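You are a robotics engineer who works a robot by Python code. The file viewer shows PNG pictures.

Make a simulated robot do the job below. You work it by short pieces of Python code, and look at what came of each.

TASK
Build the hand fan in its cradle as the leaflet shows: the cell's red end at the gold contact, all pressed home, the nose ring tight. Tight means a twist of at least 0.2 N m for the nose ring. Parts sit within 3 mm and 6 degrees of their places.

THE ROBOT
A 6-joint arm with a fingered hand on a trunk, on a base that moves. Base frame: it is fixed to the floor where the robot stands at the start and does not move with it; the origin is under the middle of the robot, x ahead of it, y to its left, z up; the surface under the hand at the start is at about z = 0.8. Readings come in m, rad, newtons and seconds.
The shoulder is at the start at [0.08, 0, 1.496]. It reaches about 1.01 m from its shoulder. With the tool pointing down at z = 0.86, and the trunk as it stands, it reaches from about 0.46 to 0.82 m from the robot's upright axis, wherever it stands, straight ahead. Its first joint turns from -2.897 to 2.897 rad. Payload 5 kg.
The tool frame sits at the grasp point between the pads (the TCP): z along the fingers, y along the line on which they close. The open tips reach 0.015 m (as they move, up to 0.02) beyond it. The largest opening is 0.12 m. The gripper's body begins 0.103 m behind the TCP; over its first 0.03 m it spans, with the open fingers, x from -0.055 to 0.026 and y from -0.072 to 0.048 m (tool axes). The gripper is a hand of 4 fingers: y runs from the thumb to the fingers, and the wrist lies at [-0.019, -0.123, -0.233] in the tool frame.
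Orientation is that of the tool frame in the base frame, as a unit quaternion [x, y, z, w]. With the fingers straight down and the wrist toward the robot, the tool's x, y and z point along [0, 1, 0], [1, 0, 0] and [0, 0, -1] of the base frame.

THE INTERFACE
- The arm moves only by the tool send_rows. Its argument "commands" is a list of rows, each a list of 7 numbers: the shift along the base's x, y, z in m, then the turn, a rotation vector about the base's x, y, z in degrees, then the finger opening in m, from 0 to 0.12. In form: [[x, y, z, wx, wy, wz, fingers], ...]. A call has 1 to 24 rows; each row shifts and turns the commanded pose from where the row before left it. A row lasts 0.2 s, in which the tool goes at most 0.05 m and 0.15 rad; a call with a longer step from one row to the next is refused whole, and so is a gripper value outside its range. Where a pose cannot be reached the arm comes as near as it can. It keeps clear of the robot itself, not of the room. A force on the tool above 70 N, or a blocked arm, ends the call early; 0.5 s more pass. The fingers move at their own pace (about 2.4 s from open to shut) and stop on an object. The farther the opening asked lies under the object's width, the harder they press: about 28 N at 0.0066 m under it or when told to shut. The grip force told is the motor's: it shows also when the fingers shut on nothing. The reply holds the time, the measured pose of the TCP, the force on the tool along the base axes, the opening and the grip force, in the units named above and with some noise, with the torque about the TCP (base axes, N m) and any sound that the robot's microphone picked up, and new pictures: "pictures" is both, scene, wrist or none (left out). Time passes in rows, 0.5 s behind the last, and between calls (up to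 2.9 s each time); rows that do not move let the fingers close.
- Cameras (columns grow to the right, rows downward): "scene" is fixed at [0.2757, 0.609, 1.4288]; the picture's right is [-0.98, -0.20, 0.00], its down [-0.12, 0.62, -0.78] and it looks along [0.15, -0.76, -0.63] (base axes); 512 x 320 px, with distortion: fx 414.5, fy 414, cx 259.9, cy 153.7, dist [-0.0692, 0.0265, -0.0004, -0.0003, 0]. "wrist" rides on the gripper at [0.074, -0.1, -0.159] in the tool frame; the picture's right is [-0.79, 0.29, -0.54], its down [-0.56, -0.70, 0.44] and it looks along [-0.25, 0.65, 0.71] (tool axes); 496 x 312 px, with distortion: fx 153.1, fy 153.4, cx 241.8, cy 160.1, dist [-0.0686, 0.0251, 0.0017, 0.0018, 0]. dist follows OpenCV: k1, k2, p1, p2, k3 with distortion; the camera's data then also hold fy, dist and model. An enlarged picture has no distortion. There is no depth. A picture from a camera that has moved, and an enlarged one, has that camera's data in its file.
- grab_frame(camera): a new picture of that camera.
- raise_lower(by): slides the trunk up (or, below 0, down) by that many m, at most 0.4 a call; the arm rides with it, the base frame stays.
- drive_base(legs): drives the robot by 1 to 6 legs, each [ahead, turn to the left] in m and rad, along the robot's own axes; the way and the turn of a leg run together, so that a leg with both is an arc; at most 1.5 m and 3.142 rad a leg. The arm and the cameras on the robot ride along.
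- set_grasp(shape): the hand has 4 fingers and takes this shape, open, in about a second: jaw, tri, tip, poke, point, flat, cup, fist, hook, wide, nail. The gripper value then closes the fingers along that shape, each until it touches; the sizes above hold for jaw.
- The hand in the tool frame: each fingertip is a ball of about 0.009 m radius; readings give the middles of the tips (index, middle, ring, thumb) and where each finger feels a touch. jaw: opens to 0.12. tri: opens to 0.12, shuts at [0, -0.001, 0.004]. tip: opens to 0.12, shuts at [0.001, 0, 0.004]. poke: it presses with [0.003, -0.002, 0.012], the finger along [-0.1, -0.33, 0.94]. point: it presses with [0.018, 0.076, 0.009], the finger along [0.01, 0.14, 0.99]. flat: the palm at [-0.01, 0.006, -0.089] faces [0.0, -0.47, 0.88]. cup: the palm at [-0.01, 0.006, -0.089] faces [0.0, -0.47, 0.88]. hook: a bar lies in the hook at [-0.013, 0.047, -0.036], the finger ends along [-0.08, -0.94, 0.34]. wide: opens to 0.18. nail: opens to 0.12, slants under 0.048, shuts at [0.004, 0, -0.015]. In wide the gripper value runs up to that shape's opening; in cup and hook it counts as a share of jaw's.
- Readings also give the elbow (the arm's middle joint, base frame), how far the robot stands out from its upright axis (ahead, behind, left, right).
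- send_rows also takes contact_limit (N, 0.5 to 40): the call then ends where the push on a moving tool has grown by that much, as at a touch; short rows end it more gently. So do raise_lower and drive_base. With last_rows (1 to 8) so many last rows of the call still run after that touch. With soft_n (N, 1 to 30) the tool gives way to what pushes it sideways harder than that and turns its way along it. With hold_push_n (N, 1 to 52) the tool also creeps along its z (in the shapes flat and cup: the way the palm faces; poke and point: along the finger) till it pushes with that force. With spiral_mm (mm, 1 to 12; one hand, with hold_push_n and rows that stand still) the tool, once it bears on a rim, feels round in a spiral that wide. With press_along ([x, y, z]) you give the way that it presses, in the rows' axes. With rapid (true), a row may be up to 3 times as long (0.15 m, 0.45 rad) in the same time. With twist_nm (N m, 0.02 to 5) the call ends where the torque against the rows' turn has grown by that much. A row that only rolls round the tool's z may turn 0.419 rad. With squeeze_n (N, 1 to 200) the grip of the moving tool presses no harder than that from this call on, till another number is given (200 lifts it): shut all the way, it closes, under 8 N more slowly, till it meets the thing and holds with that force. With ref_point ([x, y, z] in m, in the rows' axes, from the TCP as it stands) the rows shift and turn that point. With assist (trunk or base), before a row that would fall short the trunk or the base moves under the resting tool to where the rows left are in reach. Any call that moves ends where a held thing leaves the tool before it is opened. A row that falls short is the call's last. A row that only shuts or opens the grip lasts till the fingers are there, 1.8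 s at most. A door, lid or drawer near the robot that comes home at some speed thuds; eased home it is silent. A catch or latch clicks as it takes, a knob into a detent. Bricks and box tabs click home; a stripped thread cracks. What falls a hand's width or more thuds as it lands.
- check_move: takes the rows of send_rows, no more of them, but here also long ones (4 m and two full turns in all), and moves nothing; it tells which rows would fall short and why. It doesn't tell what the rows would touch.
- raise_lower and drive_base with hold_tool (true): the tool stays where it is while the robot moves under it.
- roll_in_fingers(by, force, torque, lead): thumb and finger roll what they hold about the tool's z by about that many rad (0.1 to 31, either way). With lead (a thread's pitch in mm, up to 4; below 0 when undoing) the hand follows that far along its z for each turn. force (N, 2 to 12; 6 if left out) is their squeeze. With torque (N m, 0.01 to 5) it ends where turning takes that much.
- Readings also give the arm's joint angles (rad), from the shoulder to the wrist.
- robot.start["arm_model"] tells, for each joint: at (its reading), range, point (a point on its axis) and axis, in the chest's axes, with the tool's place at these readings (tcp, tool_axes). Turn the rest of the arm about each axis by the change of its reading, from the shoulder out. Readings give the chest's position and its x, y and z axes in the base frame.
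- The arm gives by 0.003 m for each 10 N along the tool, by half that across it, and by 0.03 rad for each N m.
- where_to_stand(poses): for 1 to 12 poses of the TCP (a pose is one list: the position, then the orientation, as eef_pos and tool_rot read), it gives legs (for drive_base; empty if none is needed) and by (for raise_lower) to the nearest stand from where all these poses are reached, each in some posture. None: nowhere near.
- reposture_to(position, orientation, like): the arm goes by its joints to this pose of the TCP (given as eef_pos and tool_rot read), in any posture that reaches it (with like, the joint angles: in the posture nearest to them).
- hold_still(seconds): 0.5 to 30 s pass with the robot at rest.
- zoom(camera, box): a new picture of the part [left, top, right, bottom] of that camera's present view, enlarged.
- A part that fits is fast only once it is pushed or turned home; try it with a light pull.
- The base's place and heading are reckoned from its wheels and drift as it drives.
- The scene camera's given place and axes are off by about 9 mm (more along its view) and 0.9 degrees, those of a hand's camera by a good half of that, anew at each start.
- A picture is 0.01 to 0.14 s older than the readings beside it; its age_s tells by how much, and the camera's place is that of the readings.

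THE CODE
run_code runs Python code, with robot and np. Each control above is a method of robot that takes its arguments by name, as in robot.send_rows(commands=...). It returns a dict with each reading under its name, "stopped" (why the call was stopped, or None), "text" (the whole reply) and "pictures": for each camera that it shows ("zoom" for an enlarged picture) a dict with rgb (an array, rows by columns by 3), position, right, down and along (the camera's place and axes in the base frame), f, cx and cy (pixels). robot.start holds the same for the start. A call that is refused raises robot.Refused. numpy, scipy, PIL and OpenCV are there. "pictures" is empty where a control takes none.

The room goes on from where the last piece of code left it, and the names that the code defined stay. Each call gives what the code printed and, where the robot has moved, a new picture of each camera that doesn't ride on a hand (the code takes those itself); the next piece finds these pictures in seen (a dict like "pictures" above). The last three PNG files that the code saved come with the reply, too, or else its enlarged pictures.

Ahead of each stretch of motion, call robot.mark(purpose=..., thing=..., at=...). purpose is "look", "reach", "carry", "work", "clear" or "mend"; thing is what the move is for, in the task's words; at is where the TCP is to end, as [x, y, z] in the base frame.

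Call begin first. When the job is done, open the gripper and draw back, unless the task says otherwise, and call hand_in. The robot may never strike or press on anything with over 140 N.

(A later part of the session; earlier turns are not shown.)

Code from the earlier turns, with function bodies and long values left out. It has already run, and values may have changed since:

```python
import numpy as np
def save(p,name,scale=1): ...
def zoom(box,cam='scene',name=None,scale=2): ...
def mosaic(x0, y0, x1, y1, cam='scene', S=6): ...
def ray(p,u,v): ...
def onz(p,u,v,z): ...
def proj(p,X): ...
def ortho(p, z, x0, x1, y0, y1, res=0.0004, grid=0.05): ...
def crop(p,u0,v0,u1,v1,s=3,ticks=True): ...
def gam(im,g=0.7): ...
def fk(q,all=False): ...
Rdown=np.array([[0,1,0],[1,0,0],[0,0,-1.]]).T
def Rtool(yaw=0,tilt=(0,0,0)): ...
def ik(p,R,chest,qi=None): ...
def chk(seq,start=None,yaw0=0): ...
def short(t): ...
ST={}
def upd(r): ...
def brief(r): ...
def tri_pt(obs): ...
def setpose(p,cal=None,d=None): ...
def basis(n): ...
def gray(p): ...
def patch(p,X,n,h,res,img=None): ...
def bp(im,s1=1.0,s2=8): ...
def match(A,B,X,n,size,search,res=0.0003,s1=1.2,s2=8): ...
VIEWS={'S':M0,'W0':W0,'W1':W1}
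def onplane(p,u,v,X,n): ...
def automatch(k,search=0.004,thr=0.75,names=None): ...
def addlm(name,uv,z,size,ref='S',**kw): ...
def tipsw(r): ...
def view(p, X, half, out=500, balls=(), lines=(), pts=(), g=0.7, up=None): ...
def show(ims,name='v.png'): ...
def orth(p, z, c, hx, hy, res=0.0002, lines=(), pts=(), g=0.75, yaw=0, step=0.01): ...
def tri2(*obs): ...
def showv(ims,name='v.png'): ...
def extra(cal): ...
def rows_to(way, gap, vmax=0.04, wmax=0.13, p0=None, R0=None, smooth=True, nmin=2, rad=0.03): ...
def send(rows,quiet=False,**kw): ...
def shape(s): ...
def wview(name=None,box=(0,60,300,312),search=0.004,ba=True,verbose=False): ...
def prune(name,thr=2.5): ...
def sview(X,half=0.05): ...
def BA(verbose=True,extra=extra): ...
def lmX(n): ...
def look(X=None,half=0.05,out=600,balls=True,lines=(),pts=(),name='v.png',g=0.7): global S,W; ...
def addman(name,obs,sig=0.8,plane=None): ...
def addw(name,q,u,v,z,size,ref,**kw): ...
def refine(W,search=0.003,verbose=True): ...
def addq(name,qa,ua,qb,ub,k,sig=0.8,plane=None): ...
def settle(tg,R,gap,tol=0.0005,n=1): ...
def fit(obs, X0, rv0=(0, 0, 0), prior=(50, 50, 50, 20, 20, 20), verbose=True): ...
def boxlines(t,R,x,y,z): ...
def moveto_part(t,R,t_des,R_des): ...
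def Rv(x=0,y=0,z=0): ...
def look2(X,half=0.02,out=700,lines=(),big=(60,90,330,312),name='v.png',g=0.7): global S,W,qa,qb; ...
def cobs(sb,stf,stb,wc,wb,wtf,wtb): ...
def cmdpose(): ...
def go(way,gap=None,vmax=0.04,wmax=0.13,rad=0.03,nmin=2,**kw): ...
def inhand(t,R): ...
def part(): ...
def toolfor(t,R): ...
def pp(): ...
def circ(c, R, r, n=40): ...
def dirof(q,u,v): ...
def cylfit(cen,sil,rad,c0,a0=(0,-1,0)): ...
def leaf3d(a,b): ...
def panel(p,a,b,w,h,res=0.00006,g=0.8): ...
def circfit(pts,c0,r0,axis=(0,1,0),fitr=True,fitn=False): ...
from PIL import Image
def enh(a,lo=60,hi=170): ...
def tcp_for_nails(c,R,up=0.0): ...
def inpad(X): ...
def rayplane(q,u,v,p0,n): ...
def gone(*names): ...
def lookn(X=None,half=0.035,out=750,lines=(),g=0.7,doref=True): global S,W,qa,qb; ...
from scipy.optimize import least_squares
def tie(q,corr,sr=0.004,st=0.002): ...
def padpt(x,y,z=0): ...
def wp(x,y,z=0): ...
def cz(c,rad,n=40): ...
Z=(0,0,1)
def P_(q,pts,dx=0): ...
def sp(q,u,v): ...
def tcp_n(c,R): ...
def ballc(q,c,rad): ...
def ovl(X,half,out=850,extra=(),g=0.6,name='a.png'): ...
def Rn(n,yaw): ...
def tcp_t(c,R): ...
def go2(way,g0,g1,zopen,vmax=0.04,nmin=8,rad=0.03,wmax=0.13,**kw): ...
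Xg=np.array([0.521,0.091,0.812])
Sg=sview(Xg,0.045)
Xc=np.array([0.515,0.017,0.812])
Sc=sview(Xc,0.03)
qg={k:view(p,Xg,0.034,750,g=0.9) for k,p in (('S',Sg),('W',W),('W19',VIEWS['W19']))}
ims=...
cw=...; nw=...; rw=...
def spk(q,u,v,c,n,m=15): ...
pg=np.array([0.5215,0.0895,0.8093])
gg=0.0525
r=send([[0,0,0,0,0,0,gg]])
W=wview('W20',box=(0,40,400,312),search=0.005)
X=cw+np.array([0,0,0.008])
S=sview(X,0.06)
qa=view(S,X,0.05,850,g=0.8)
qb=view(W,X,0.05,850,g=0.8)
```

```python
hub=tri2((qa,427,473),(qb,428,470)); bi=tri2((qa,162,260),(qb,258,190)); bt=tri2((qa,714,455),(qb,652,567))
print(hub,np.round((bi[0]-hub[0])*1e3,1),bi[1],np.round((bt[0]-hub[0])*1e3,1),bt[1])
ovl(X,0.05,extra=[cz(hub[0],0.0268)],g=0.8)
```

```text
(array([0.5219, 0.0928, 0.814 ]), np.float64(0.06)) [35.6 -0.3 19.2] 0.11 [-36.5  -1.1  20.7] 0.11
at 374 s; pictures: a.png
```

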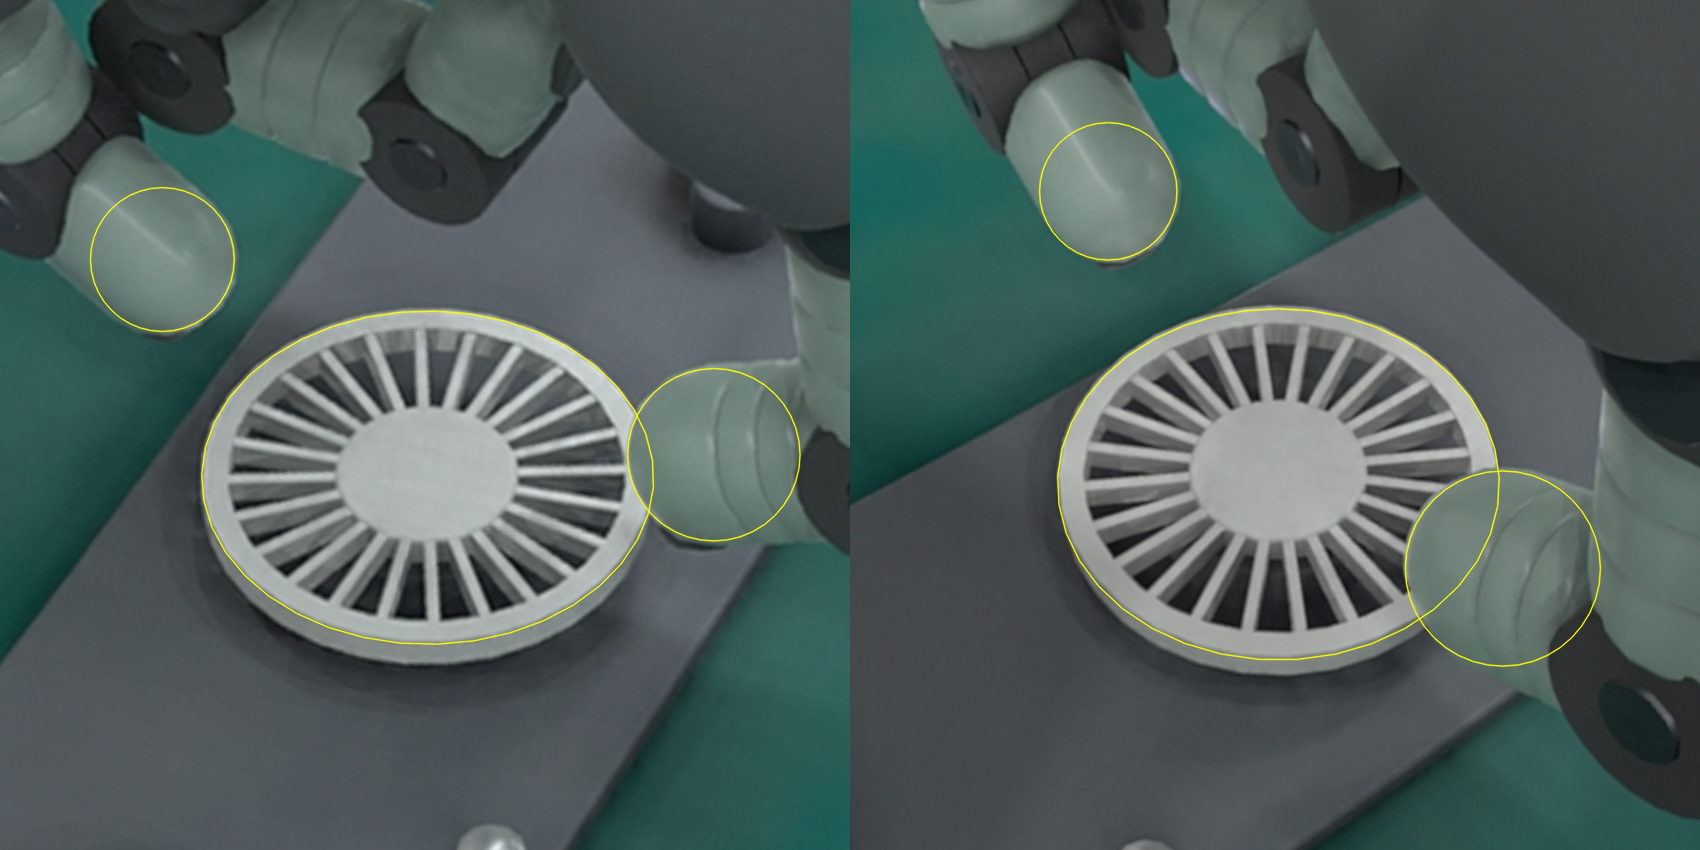

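```python
r=send([[-0.0001,0.0003,-0.005,0,0,0,gg],[0,0.0003,-0.005,0,0,0,gg],[0,0,-0.003,0,0,0,gg],[0,0,-0.0015,0,0,0,gg]],contact_limit=1.5)
if not r['stopped']:
    r=send([[0,0,0,0,0,0,0.0]]*7,squeeze_n=5)
print(r['fingertips'])
lookn(X=cw+np.array([0,0,0.003]),half=0.05,out=850,g=0.8)
```

```text
t 375.2 p [0.5224, 0.09, 0.809] rv [-0.32  0.32  0.4 ] F [1.3, -0.9, -0.7] T [-0.01, -0.01, -0.02] gap 0.0514 gf 0.0 STOP: None
   | joints allow a turn about the tool's z of: [1.745, -1.745]
t 377.2 p [0.5223, 0.09, 0.8092] rv [-0.24  0.24  0.32] F [-0.5, 0.4, 0.6] T [-0.01, -0.03, -0.01] gap 0.0437 gf 5.1 STOP: None
   | mean force: [-0.08, -0.15, 0.32]
   | touch: [[0.0015, 0.0273, -0.0062], -, -, [0.0003, -0.0253, -0.0061]]
   | joints allow a turn about the tool's z of: [1.745, -1.745]
[[0.0016, 0.032, -0.0141], [-0.0113, -0.0025, -0.068], [-0.0341, -0.0058, -0.0753], [0.0032, -0.0335, -0.0159]]
refine 24 d [ 0.46 -0.94 -0.87 -0.29 -0.95  0.52] err med 0.24 max 2.37 ['stripA', 'stripB', 'mat11', 'mat23', 'c_k1']
at 377 s; pictures: scene, v.png
```

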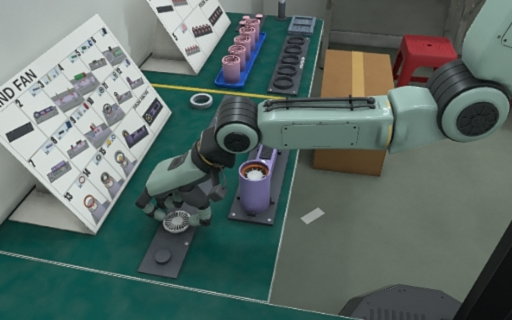

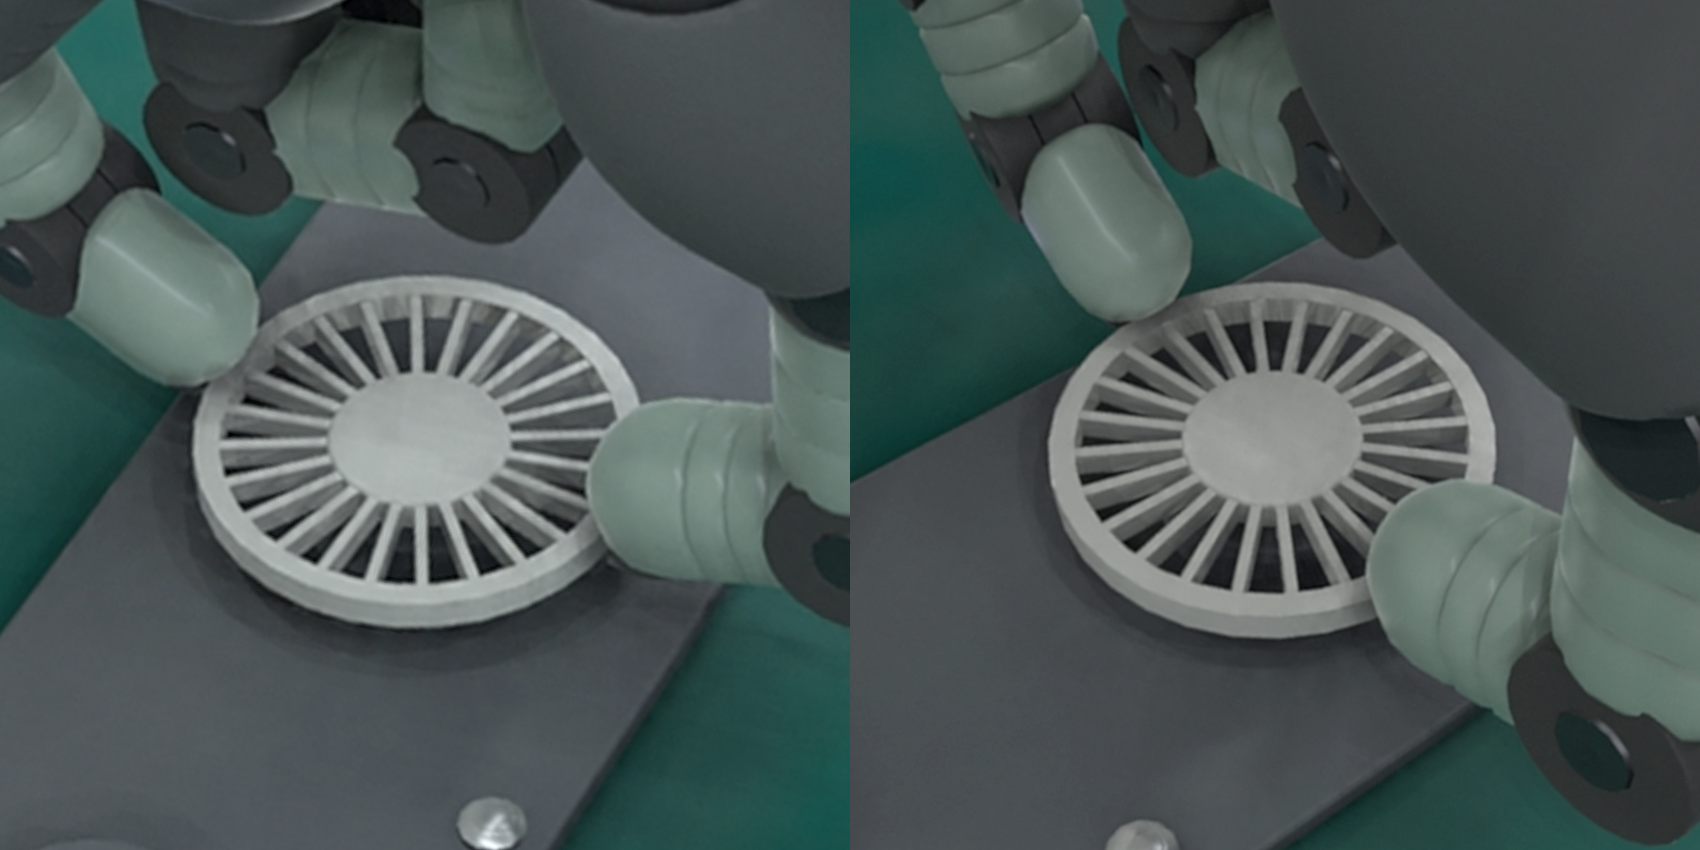

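```python
robot.mark(purpose='carry',thing='front grille',at=[0.3878,0.005,0.891])
r=send([[0,0,0.004,0,0,0,0],[0,0,0.008,0,0,0,0]])
if r['grasp_force']>3 and not r['stopped']:
    r=go([np.array([0.518,0.085,0.885]),np.array([0.48,0.055,0.917]),np.array([0.39,0.006,0.917]),(np.array([0.3873,0.0048,0.8975]),Rv(0,-0.8,0.5)@Rdown)],gap=0,vmax=0.033,nmin=10)
    r=send([[0,0,0,0,0,0,0]])
    lookn(X=np.array([0.3884,0.008,0.898]),half=0.036,out=850,g=0.8)
else: lookn(X=cw+np.array([0,0,0.008]),half=0.05,out=850,g=0.7)
```

```text
t 378.1 p [0.5219, 0.0899, 0.8207] rv [-0.24  0.24  0.32] F [1.0, 0.1, 0.2] T [0.0, 0.03, 0.01] gap 0.0437 gf 5.0 STOP: None
   | touch: [[0.0014, 0.027, -0.0056], -, -, [0.0002, -0.027, -0.0065]]
   | joints allow a turn about the tool's z of: [1.92, -1.92]
t 380.3 p [0.3886, 0.004, 0.8967] rv [ 0.32 -0.65  0.49] F [-0.6, 0.1, 0.5] T [-0.04, 0.0, 0.0] gap 0.0437 gf 4.5 STOP: None
   | touch: [[0.0002, 0.0268, -0.0068], -, -, [0.0013, -0.026, -0.0059]]
   | joints allow a turn about the tool's z of: [1.745, -1.745]
t 380.6 p [0.3886, 0.0042, 0.8968] rv [ 0.24 -0.73  0.49] F [0.5, -0.7, 0.0] T [-0.02, -0.01, -0.03] gap 0.0437 gf 5.2 STOP: None
   | mean force: [0.44, -0.19, -0.25]
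   | touch: [[0.0013, 0.0272, -0.0058], -, -, [0.0013, -0.0254, -0.006]]
   | joints allow a turn about the tool's z of: [1.745, -1.745]
refine 60 d [-0.8   0.68  0.86 -0.27  1.12 -2.74] err med 0.25 max 2.76 ['stripB', 'stripC', 'stripD', 'crB', 'crC', 'mat19', 'c_s1', 'c_s2', 'c_s3', 'c_k1', 'c_k2', 'c_k3']
at 381 s; pictures: scene, v.png
```

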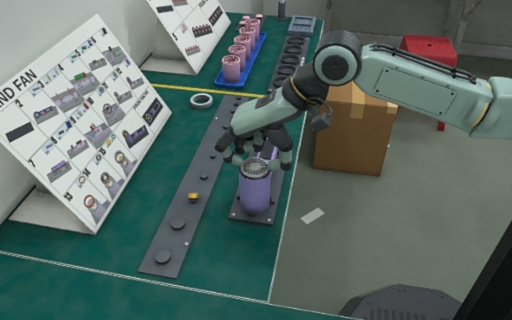

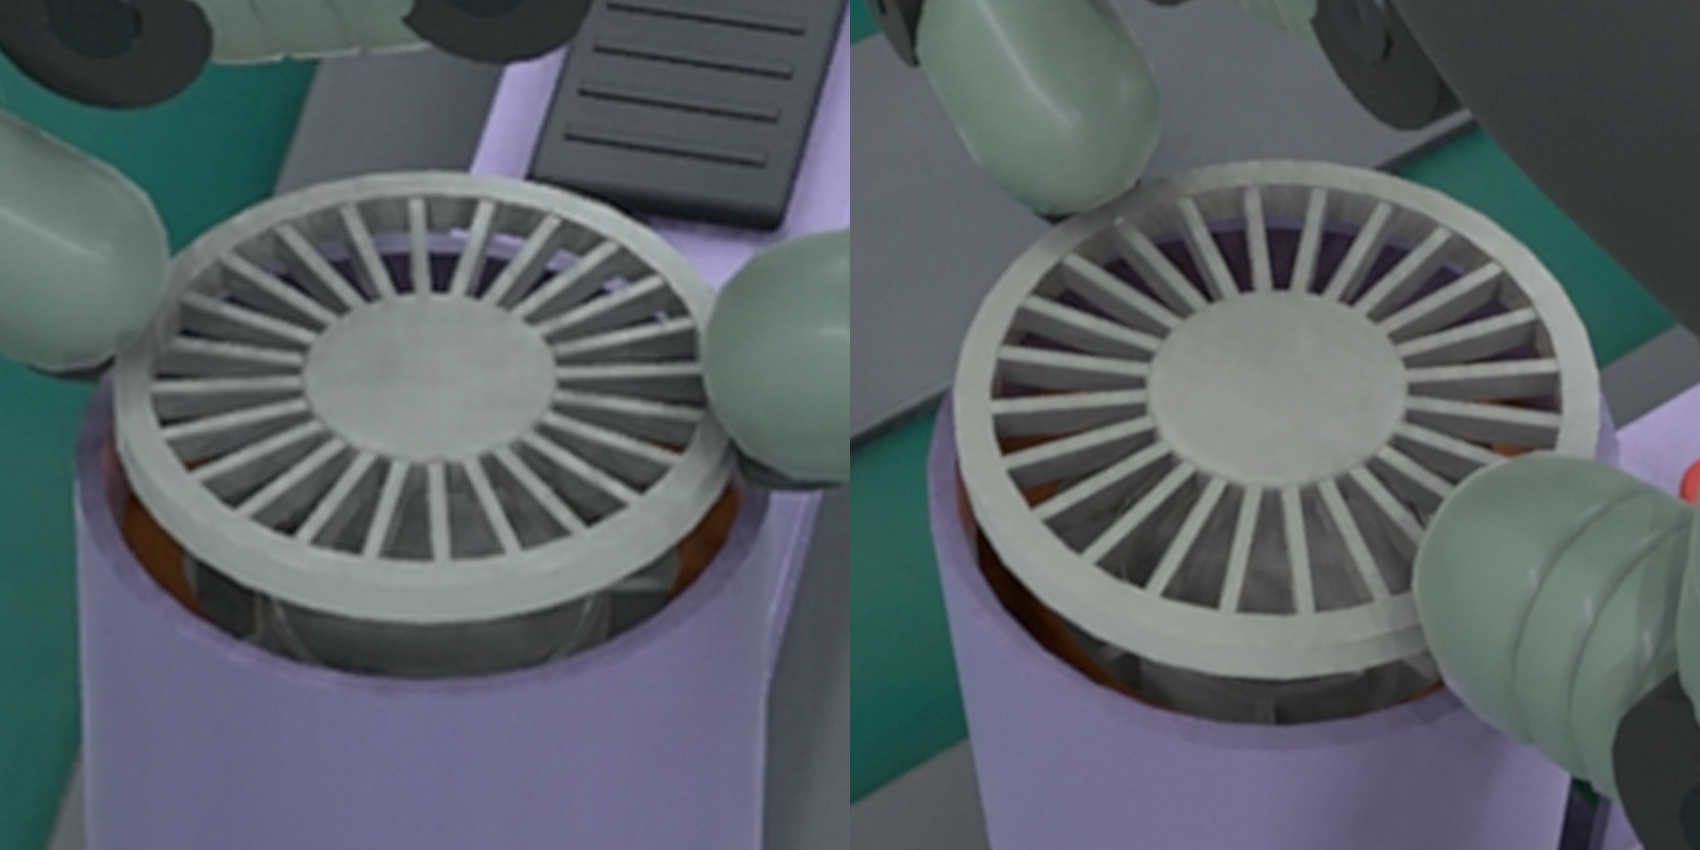

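```python
X0=np.array([0.388,0.008,0.902])
c3,r3,n3=circfit(P_(qa,[(430,171),(115,380),(430,585),(220,530),(640,533),(230,218),(630,218)])+P_(qb,[(1275,160),(954,400),(1600,400),(1275,645),(1070,585),(1480,208)],850),X0,26.8,Z,False,True)
print(tri2((qa,430,377),(qb,428,389)))
cro,_,_=circfit(P_(qa,[(75,465),(425,695),(180,625),(670,627),(768,505)])+P_(qb,[(927,475),(1275,749),(1030,668),(1420,723)],850),np.array([0.3885,0.0077,0.8938]),29.8,Z,False,False)
cri,_,_=circfit(P_(qa,[(425,676),(195,610),(650,616),(104,465)])+P_(qb,[(1275,725),(1060,656),(1420,698),(985,572)],850),np.array([0.3885,0.0077,0.8938]),27.35,Z,False,False)
```

```text
circ [0.388  0.0077 0.9038] r 26.80 n [ 0.003 -0.012  1.   ] sd [0.09 0.14 0.15 0.   0.39 0.26] rms 0.22
(array([0.3879, 0.0081, 0.9034]), np.float64(0.14))
circ [0.3883 0.008  0.8947] r 29.80 n [-0.  0.  1.] sd [0.09 0.14 0.18 0.   0.   0.  ] rms 0.13
circ [0.3882 0.0078 0.8942] r 27.35 n [-0. -0.  1.] sd [0.1  0.16 0.2  0.   0.   0.  ] rms 0.09
at 381 s; pictures: none, as the robot has not moved
```

```python
r=send([[0.0002,0,-0.0016,-0.2,0,0,0]]*2+[[0,0,-0.0013,0,0,0,0]]*5,contact_limit=1.8)
lookn(X=np.array([0.3884,0.008,0.896]),half=0.036,out=850,g=0.8)
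```

```text
t 382.7 p [0.3881, 0.0046, 0.8911] rv [-0.16 -0.81  0.32] F [1.4, -0.4, 1.0] T [-0.01, -0.02, 0.0] gap 0.0437 gf 4.8 STOP: stopped in row 7: the force on the tool changed by as much as was asked; the commanded pose now lies on the row's line, as far along as the tool got
   | touch: [[0.0008, 0.0266, -0.0049], -, -, [0.0009, -0.0258, -0.0052]]
   | joints allow a turn about the tool's z of: [1.745, -1.745]
   | stopped in row 7: the force on the tool changed by as much as was asked; the commanded pose now lies on the row's line, as far along as the tool got
refine 61 d [-0.06 -0.04 -0.84 -1.76  0.88  0.09] err med 0.24 max 2.97 ['stripB', 'stripC', 'stripD', 'crB', 'crC', 'mat19', 'c_s1', 'c_s2', 'c_s3', 'c_k1', 'c_k2', 'c_k3']
at 383 s; pictures: scene, v.png
```

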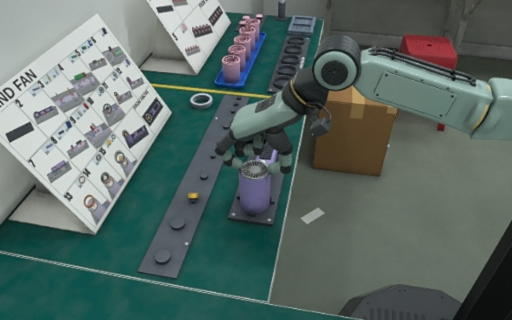

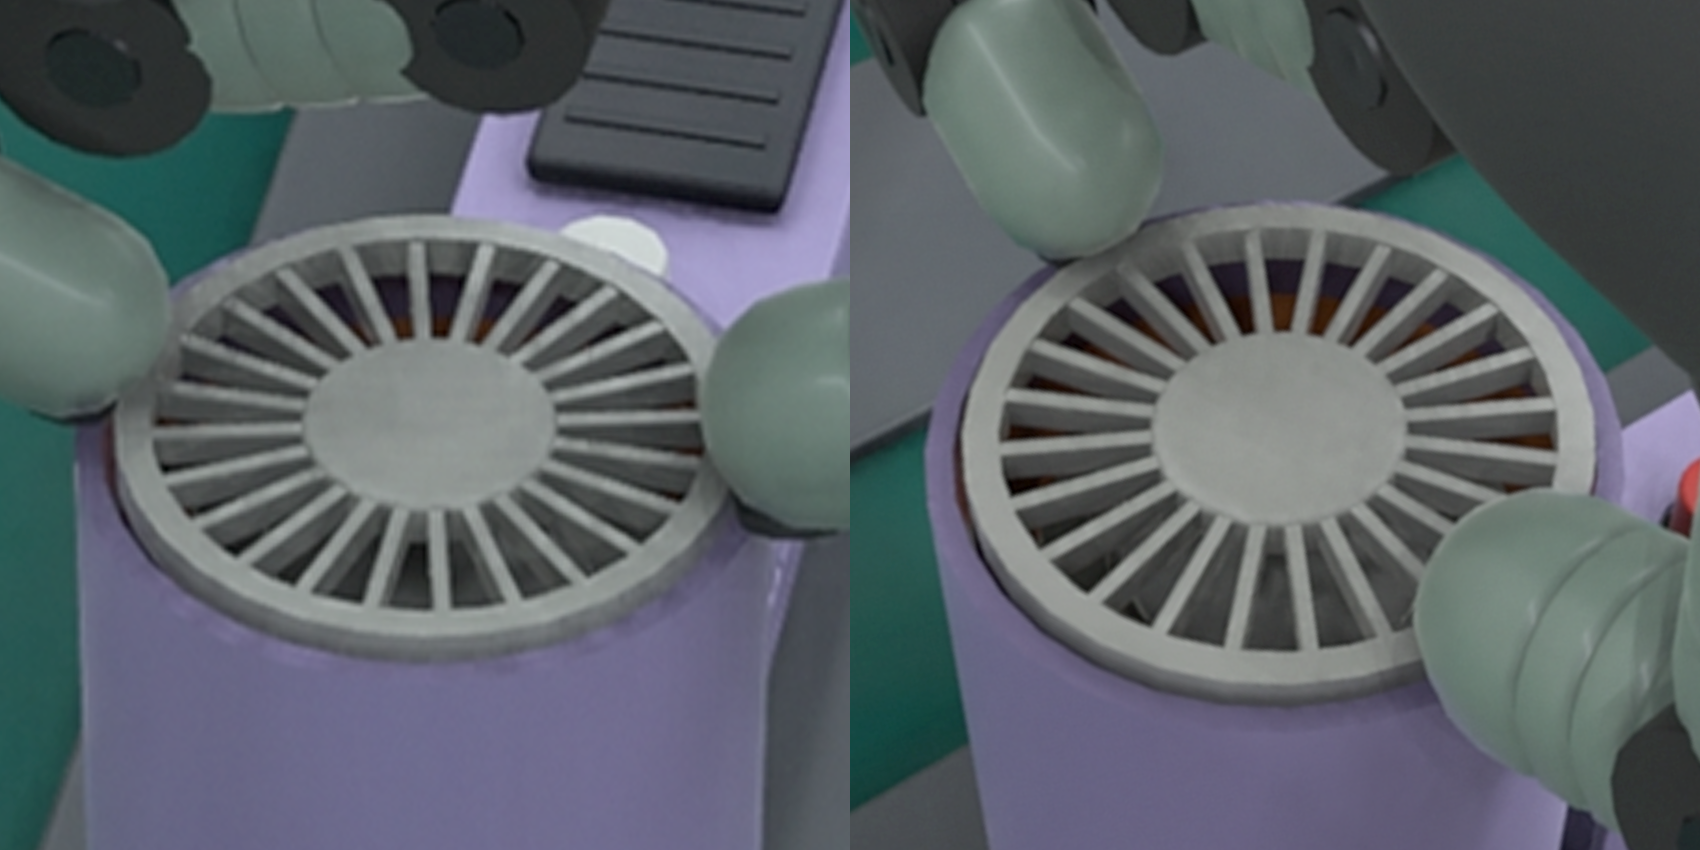

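```python
hub=tri2((qa,430,423),(qb,429,428)); print(hub)
c3,r3,n3=circfit(P_(qa,[(430,214),(115,428),(430,637),(220,580),(640,583),(230,263),(630,263)])+P_(qb,[(1280,205),(962,440),(1595,440),(1280,682),(1075,620),(1480,252)],850),X0,26.8,Z,False,True)
if hub[0][2]<0.8978:
    r=send([[0.0002,0,0.001,0,0,0,0.0495],[0,0,0,0,0,0,0.0495],[0,0,0,0,0,0,0.0495]])
    lookn(X=np.array([0.3884,0.008,0.892]),half=0.036,out=850,g=0.8)
```

```text
(array([0.3879, 0.0079, 0.8961]), np.float64(0.1))
circ [0.3882 0.0074 0.8962] r 26.80 n [-0.001  0.002  1.   ] sd [0.09 0.14 0.16 0.   0.4  0.27] rms 0.25
t 383.8 p [0.3887, 0.0039, 0.8915] rv [-0.24 -0.73  0.4 ] F [0.9, 0.2, 1.5] T [-0.02, 0.02, -0.02] gap 0.0493 gf 0.1 STOP: None
   | mean force: [-0.11, 0.2, 0.26]
   | touch: [-, -, -, [-0.0019, -0.0296, -0.0042]]
   | joints allow a turn about the tool's z of: [1.745, -1.745]
refine 61 d [-0.51  0.67 -0.13 -0.42 -0.25 -1.28] err med 0.24 max 2.94 ['stripB', 'stripC', 'stripD', 'crB', 'crC', 'mat19', 'c_s1', 'c_s2', 'c_s3', 'c_k1', 'c_k2', 'c_k3']
at 384 s; pictures: scene, v.png
```

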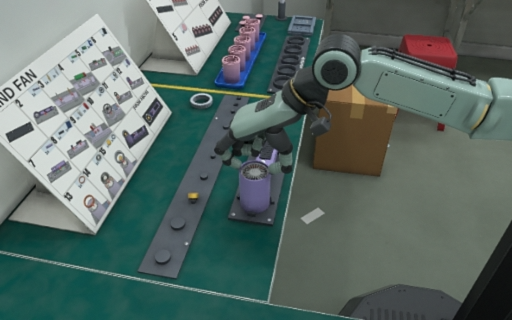

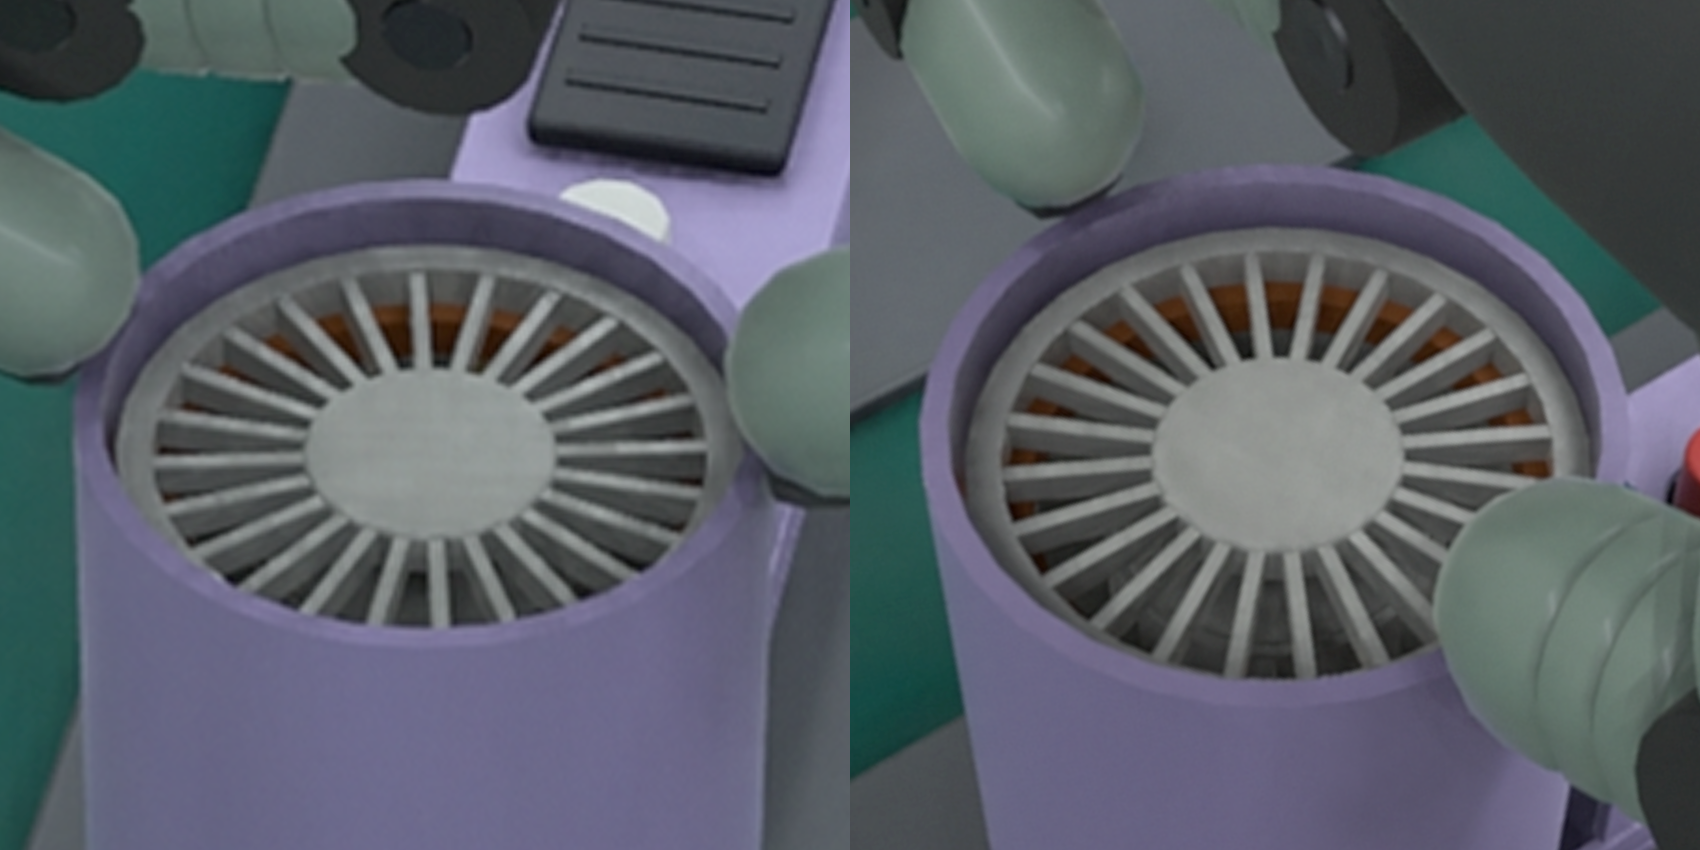

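```python
print(tri2((qa,431,452),(qb,428,453)))
robot.mark(purpose='work',thing='front grille',at=[0.387,0.004,0.886])
r=send([[0,0,0.006,0,1.5,0,0.04],[-0.001,0,0.002,0,3,0,0.0],[0,0,0,0,0,0,0.0]],squeeze_n=10)
r=send([[0,0,-0.004,0,0,0,0]]*2+[[0,0,-0.003,0,0,0,0]]*3,contact_limit=2.5)
r=send([[0,0,0,0,0,0,0]]*7,hold_push_n=15)
lookn(X=np.array([0.3884,0.008,0.896]),half=0.04,out=850,g=0.8)
```

```text
(array([0.3878, 0.0081, 0.889 ]), np.float64(0.07))
t 384.9 p [0.3854, 0.0045, 0.8994] rv [-0.32  3.89  0.32] F [0.9, 0.3, -0.3] T [0.0, 0.0, -0.01] gap 0.0319 gf 0.0 STOP: None
   | joints allow a turn about the tool's z of: [1.571, -1.745]
t 386.7 p [0.3872, 0.0046, 0.8879] rv [-0.41  3.81  0.41] F [-0.3, 0.1, 0.1] T [-0.04, -0.04, 0.03] gap 0.0 gf 10.2 STOP: stopped in row 5: the force on the tool changed by as much as was asked; the commanded pose now lies on the row's line, as far along as the tool got
   | joints allow a turn about the tool's z of: [1.571, -1.745]
   | stopped in row 5: the force on the tool changed by as much as was asked; the commanded pose now lies on the row's line, as far along as the tool got
t 388.2 p [0.3871, 0.0044, 0.8839] rv [-0.16  3.08  0.41] F [-2.9, -1.1, 13.5] T [0.11, -0.27, 0.01] gap 0.0 gf 10.3 STOP: None
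   | mean force: [-1.72, -0.36, 11.73]
   | touch: [[0.0058, 0.029, -0.0127], -, -, -]
   | joints allow a turn about the tool's z of: [1.745, -1.745]
refine 55 d [ 0.05  0.76 -0.14  0.88 -2.09 -2.18] err med 0.25 max 1.61 ['stripB', 'stripD', 'crA', 'crB', 'crC', 'mat18', 'mat19', 'mat20', 'c_s1', 'c_s2', 'c_s3', 'c_k1', 'c_k2', 'c_k3']
at 388 s; pictures: scene, v.png
```

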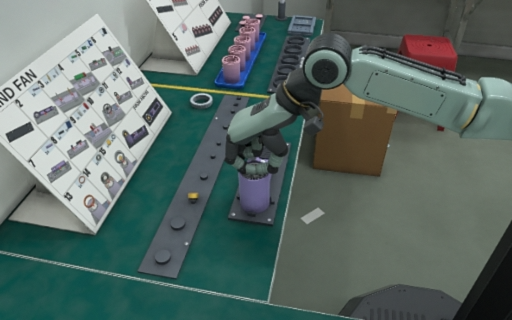

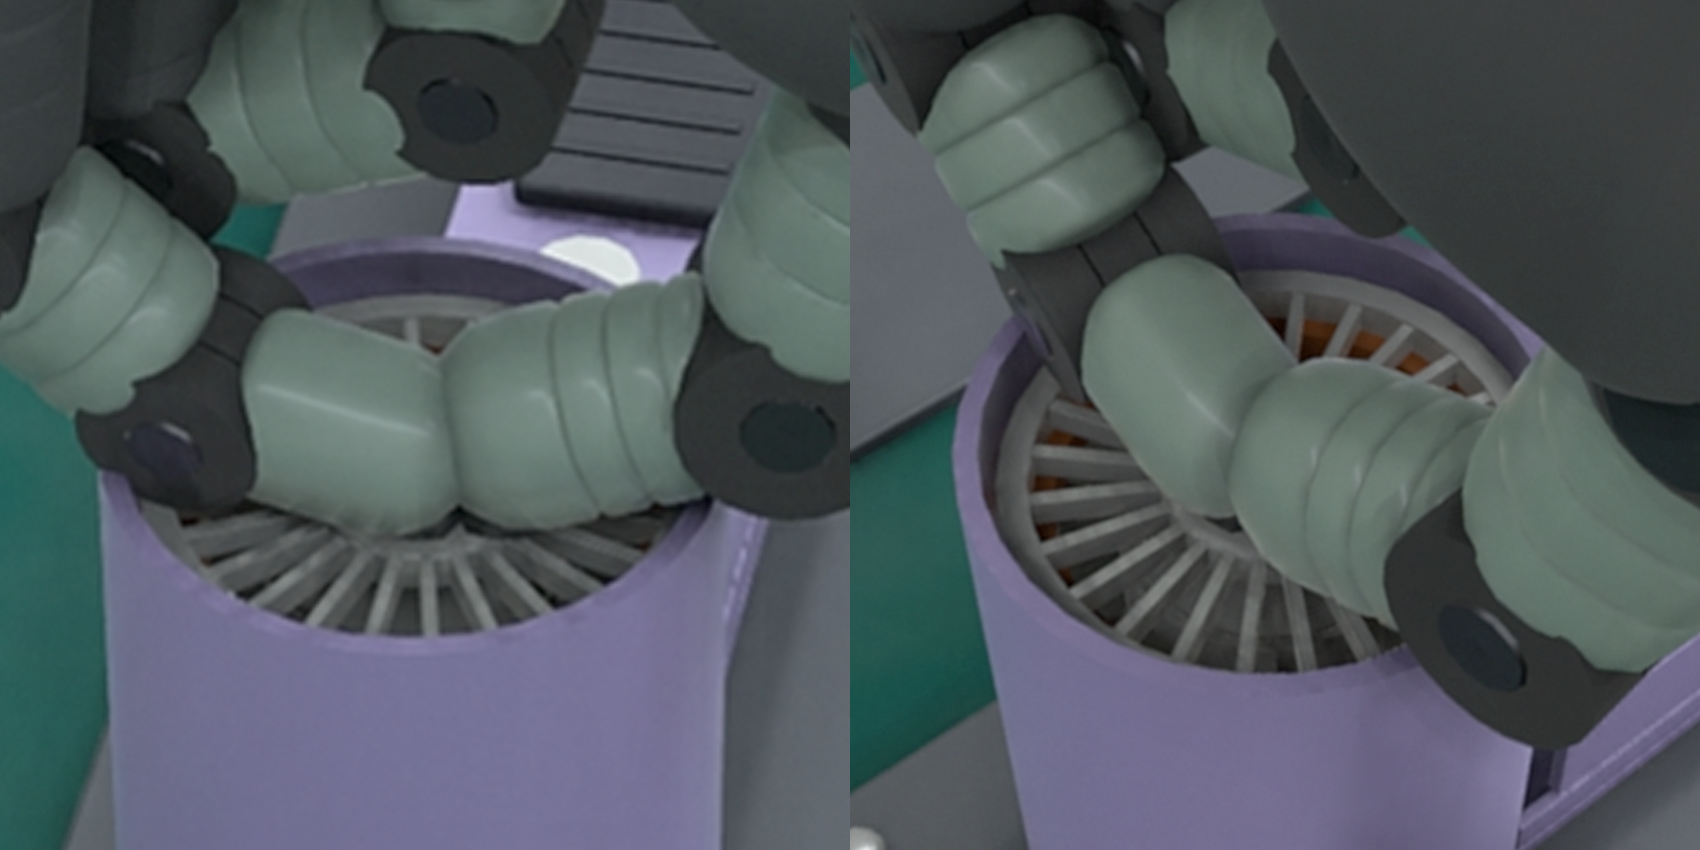

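```python
r=send([[0,0,0,0,-1.0,0,0]]*3+[[0,0,0,0,0,0,0]]*4,hold_push_n=13)
print(r['fingertips'])
lookn(X=np.array([0.3884,0.008,0.896]),half=0.04,out=850,g=0.8)
```

```text
t 389.8 p [0.387, 0.0044, 0.8836] rv [-0.08  0.57  0.4 ] F [-2.9, 0.2, 13.7] T [0.05, 0.1, 0.02] gap 0.0 gf 9.6 STOP: None
   | mean force: [-2.41, 0.35, 13.0]
   | touch: [[0.0068, 0.0294, -0.0125], -, -, [0.0033, -0.0109, -0.0095]]
   | joints allow a turn about the tool's z of: [1.745, -1.92]
[[0.0052, 0.0035, -0.0159], [-0.0111, -0.003, -0.0699], [-0.033, -0.0046, -0.0772], [0.0019, -0.0076, -0.0162]]
refine 58 d [ 0.    0.81 -0.12 -0.31  0.1  -2.69] err med 0.24 max 2.93 ['stripB', 'stripC', 'stripD', 'crA', 'crB', 'crC', 'mat18', 'mat19', 'c_s1', 'c_s2', 'c_s3', 'c_k1', 'c_k2', 'c_k3']
at 390 s; pictures: scene, v.png
```

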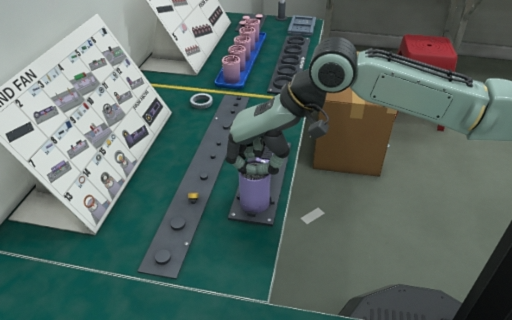

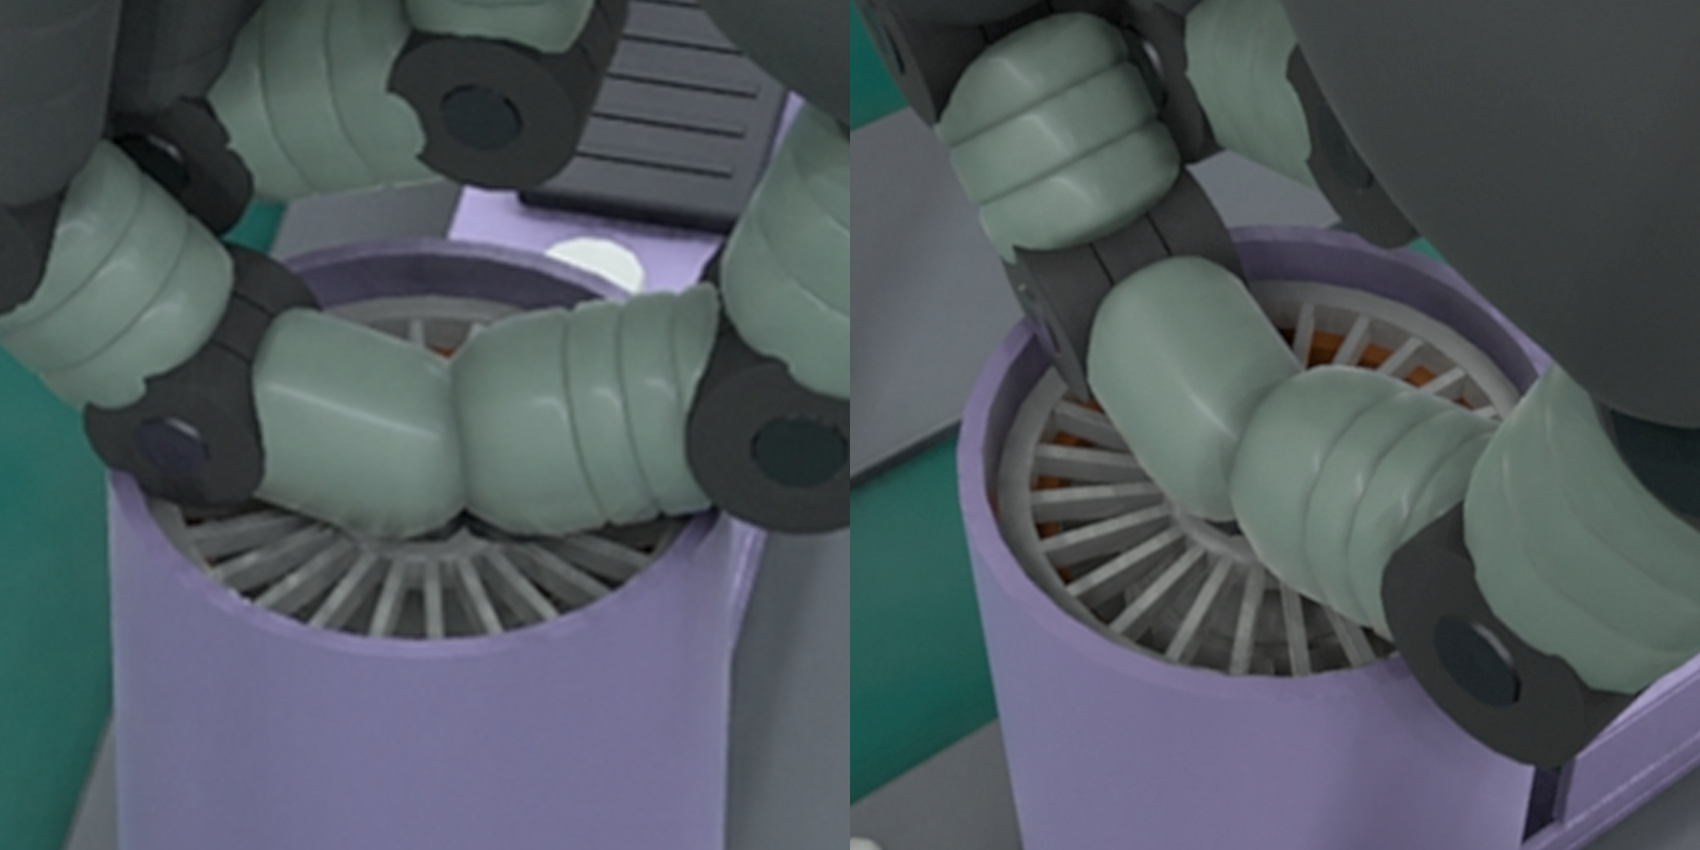

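```python
Sc=sview(Xc,0.03)
qc={k:view(p,Xc,0.018,700,g=0.8) for k,p in (('S',Sc),('W10',VIEWS['W10']),('W14',VIEWS['W14']),('W11',VIEWS['W11']))}
L=list(qc.values())
Image.fromarray(np.vstack([np.hstack([q['rgb'] for q in L[:2]]),np.hstack([q['rgb'] for q in L[2:]])]).astype(np.uint8)).save('b.png')
```

```text
at 390 s; pictures: b.png
```

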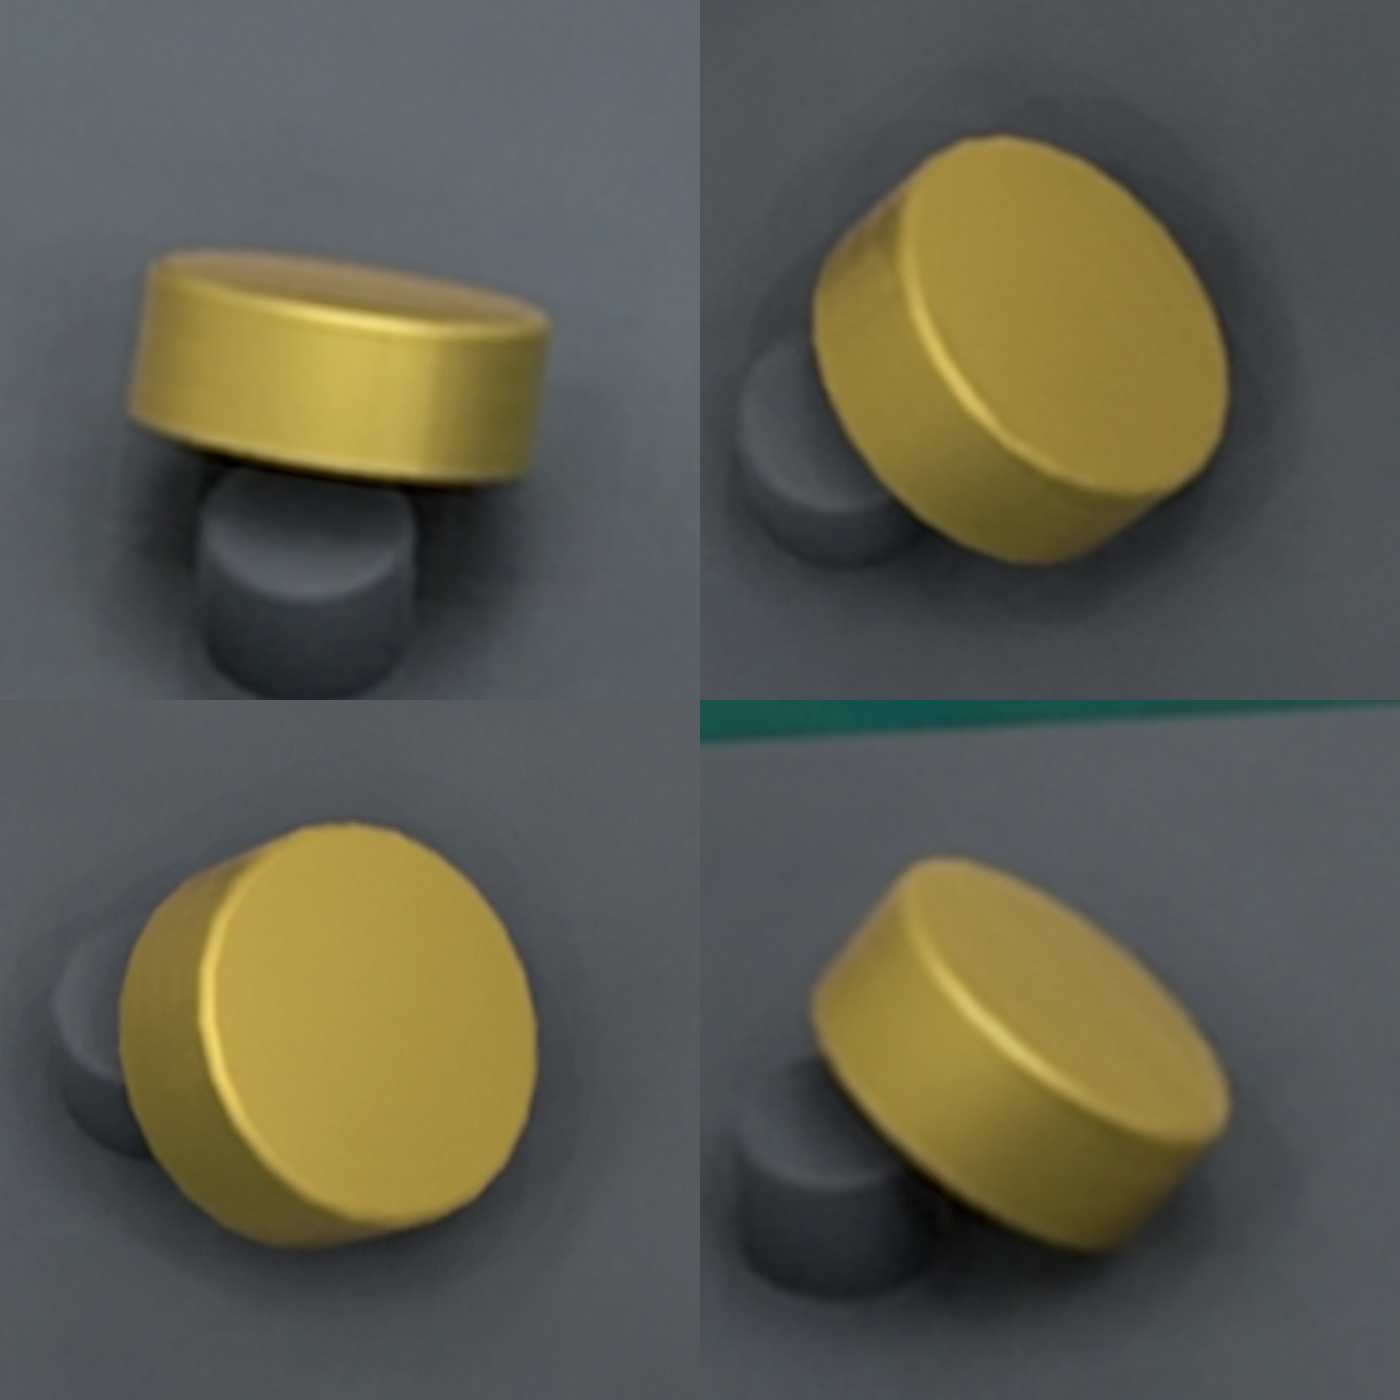

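```python
import cv2
def goldmask(q):
    a=q['rgb'].astype(float); m=((a[...,0]-a[...,2])>32)&((a[...,1]-a[...,2])>22)&(a[...,0]>a[...,1]*0.98)&(a[...,1]>a[...,0]*0.72)
    n,lab,st,_=cv2.connectedComponentsWithStats(m.astype(np.uint8)); k=1+np.argmax(st[1:,4]); return lab==k
def pjq(q,X):
    d=X-q['position']; z=d@np.array(q['along']); return np.c_[q['cx']+q['f']*(d@np.array(q['right']))/z,q['cy']+q['f']*(d@np.array(q['down']))/z]
def cappts(c,n,r,h,rho=0.0008):
    R=Rn(n,0); out=[]
    for s in (1,-1):
        for a in np.linspace(0,np.pi/2,4): out.append(circ(c+R[:,2]*s*(h/2-rho+rho*np.sin(a)),R,r-rho+rho*np.cos(a),72))
    return np.vstack(out)
def capfit(qs_,c0,n0,fixdim=None):
    ang=np.linspace(0,2*np.pi,32,endpoint=False); U=np.c_[np.cos(ang),np.sin(ang)]
    sup=[]
    for q in qs_:
        v,u=np.nonzero(goldmask(q)); sup.append((np.c_[u,v]@U.T).max(0))
    def mk(x):
        n=np.array([n0[0]+x[3]*0.01,n0[1]+x[4]*0.01,n0[2]]); n/=np.linalg.norm(n)
        r,h=(10.25+x[5])*1e-3,(8+x[6])*1e-3
        return c0+x[:3]*1e-3,n,r,h
    def f(x):
        Pn=cappts(*mk(x)); out=[]
        for q,s in zip(qs_,sup):
            sc=q['f']/np.linalg.norm(c0-q['position'])*1e-3
            out.append(((pjq(q,Pn)@U.T).max(0)-s)/sc)
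        return np.concatenate(out)
    s=least_squares(f,np.zeros(7),loss='soft_l1',f_scale=0.2); c,n,r,h=mk(s.x)
    print('cap',c.round(4),n.round(3),round(r*1e3,2),round(h*1e3,2),'rms',np.sqrt(np.mean(s.fun**2)).round(2)); return c,n,r,h
cc,nc,rc,hc=capfit(L,Xc,np.array([0,-0.6,0.8]))
print('tilt',np.degrees(np.arccos(nc[2])),'azimuth',np.degrees(np.arctan2(nc[1],nc[0])))
```

```text
cap [0.5152 0.0184 0.812 ] [ 0.086 -0.587  0.805] 10.46 8.21 rms 0.17
tilt 36.384518597371574 azimuth -81.6597263882446
at 390 s; pictures: none, as the robot has not moved
```

```python
yawc=np.degrees(np.arctan2(nc[1],nc[0]))+90
Rcap=Rv(0,0,yawc)@Rv(36.4,0,0)
Rc1=Rv(0,0,yawc)@Rv(32,0,0)@Rv(0,-0.5,0)@Rdown
pn=cc+nc*(hc/2-0.0022)
pg=pn-Rc1@np.array([0.0035,-0.001,-0.004])-np.array([0,0.0005,0]); ph=pg+nc*0.015; print(pg,ph)
way=[np.array([0.388,0.004,0.908]),np.array([0.47,-0.005,0.91]),(np.array([0.515,-0.008,0.865]),Rc1),ph]
p0,R0=cmdpose(); rows=rows_to(way,0.024,p0=p0,R0=R0,nmin=9)
print(robot.check_move(commands=rows+[[*map(float,pg-ph),0,0,0,0.024]])['text'])
```

```text
[0.5165 0.0161 0.8083] [0.5178 0.0073 0.8204]
every row is in reach
fingertips at the last pose, as now bent (base frame): [[0.519, 0.014, 0.825], [0.52, -0.029, 0.862], [0.521, -0.052, 0.857], [0.508, 0.009, 0.825]]
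at 390 s; pictures: scene
```

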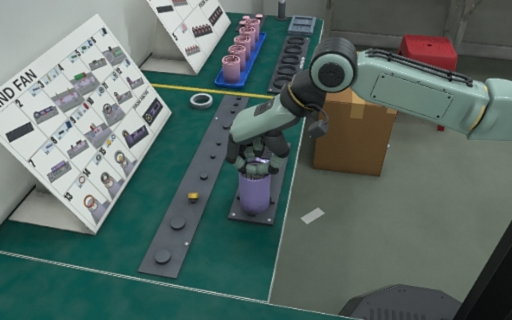

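```python
robot.mark(purpose='reach',thing='gold cap',at=pg.tolist())
ST['turn_from']=0.03
r=go2(way,0.0,0.025,0.893,nmin=11); ST['turn_from']=0
r=send([[0,0,0,0,0,0,0.025]],squeeze_n=5)
print(r['fingertips'])
lookn(X=cc+nc*0.012,half=0.04,out=850,g=0.7)
```

```text
t 392.4 p [0.5172, 0.0073, 0.8201] rv [32.04  2.3   7.89] F [-0.7, -0.1, 1.0] T [0.01, -0.02, 0.02] gap 0.0246 gf 0.1 STOP: None
   | joints allow a turn about the tool's z of: [2.269, -0.698]
t 392.6 p [0.5169, 0.0073, 0.8202] rv [32.04  2.3   7.89] F [-0.3, 0.0, 0.4] T [0.0, -0.01, 0.03] gap 0.0246 gf 0.0 STOP: None
   | mean force: [0.32, 0.42, 0.14]
   | joints allow a turn about the tool's z of: [2.269, -0.698]
[[0.0049, 0.0216, -0.0151], [-0.0118, -0.0046, -0.0551], [-0.033, -0.0088, -0.0642], [0.0032, -0.022, -0.0159]]
refine 26 d [ 0.77 -0.23 -0.49 -0.38 -0.09  0.36] err med 0.24 max 1.85 ['mat28', 'c_s1', 'c_k1']
at 393 s; pictures: scene, v.png
```

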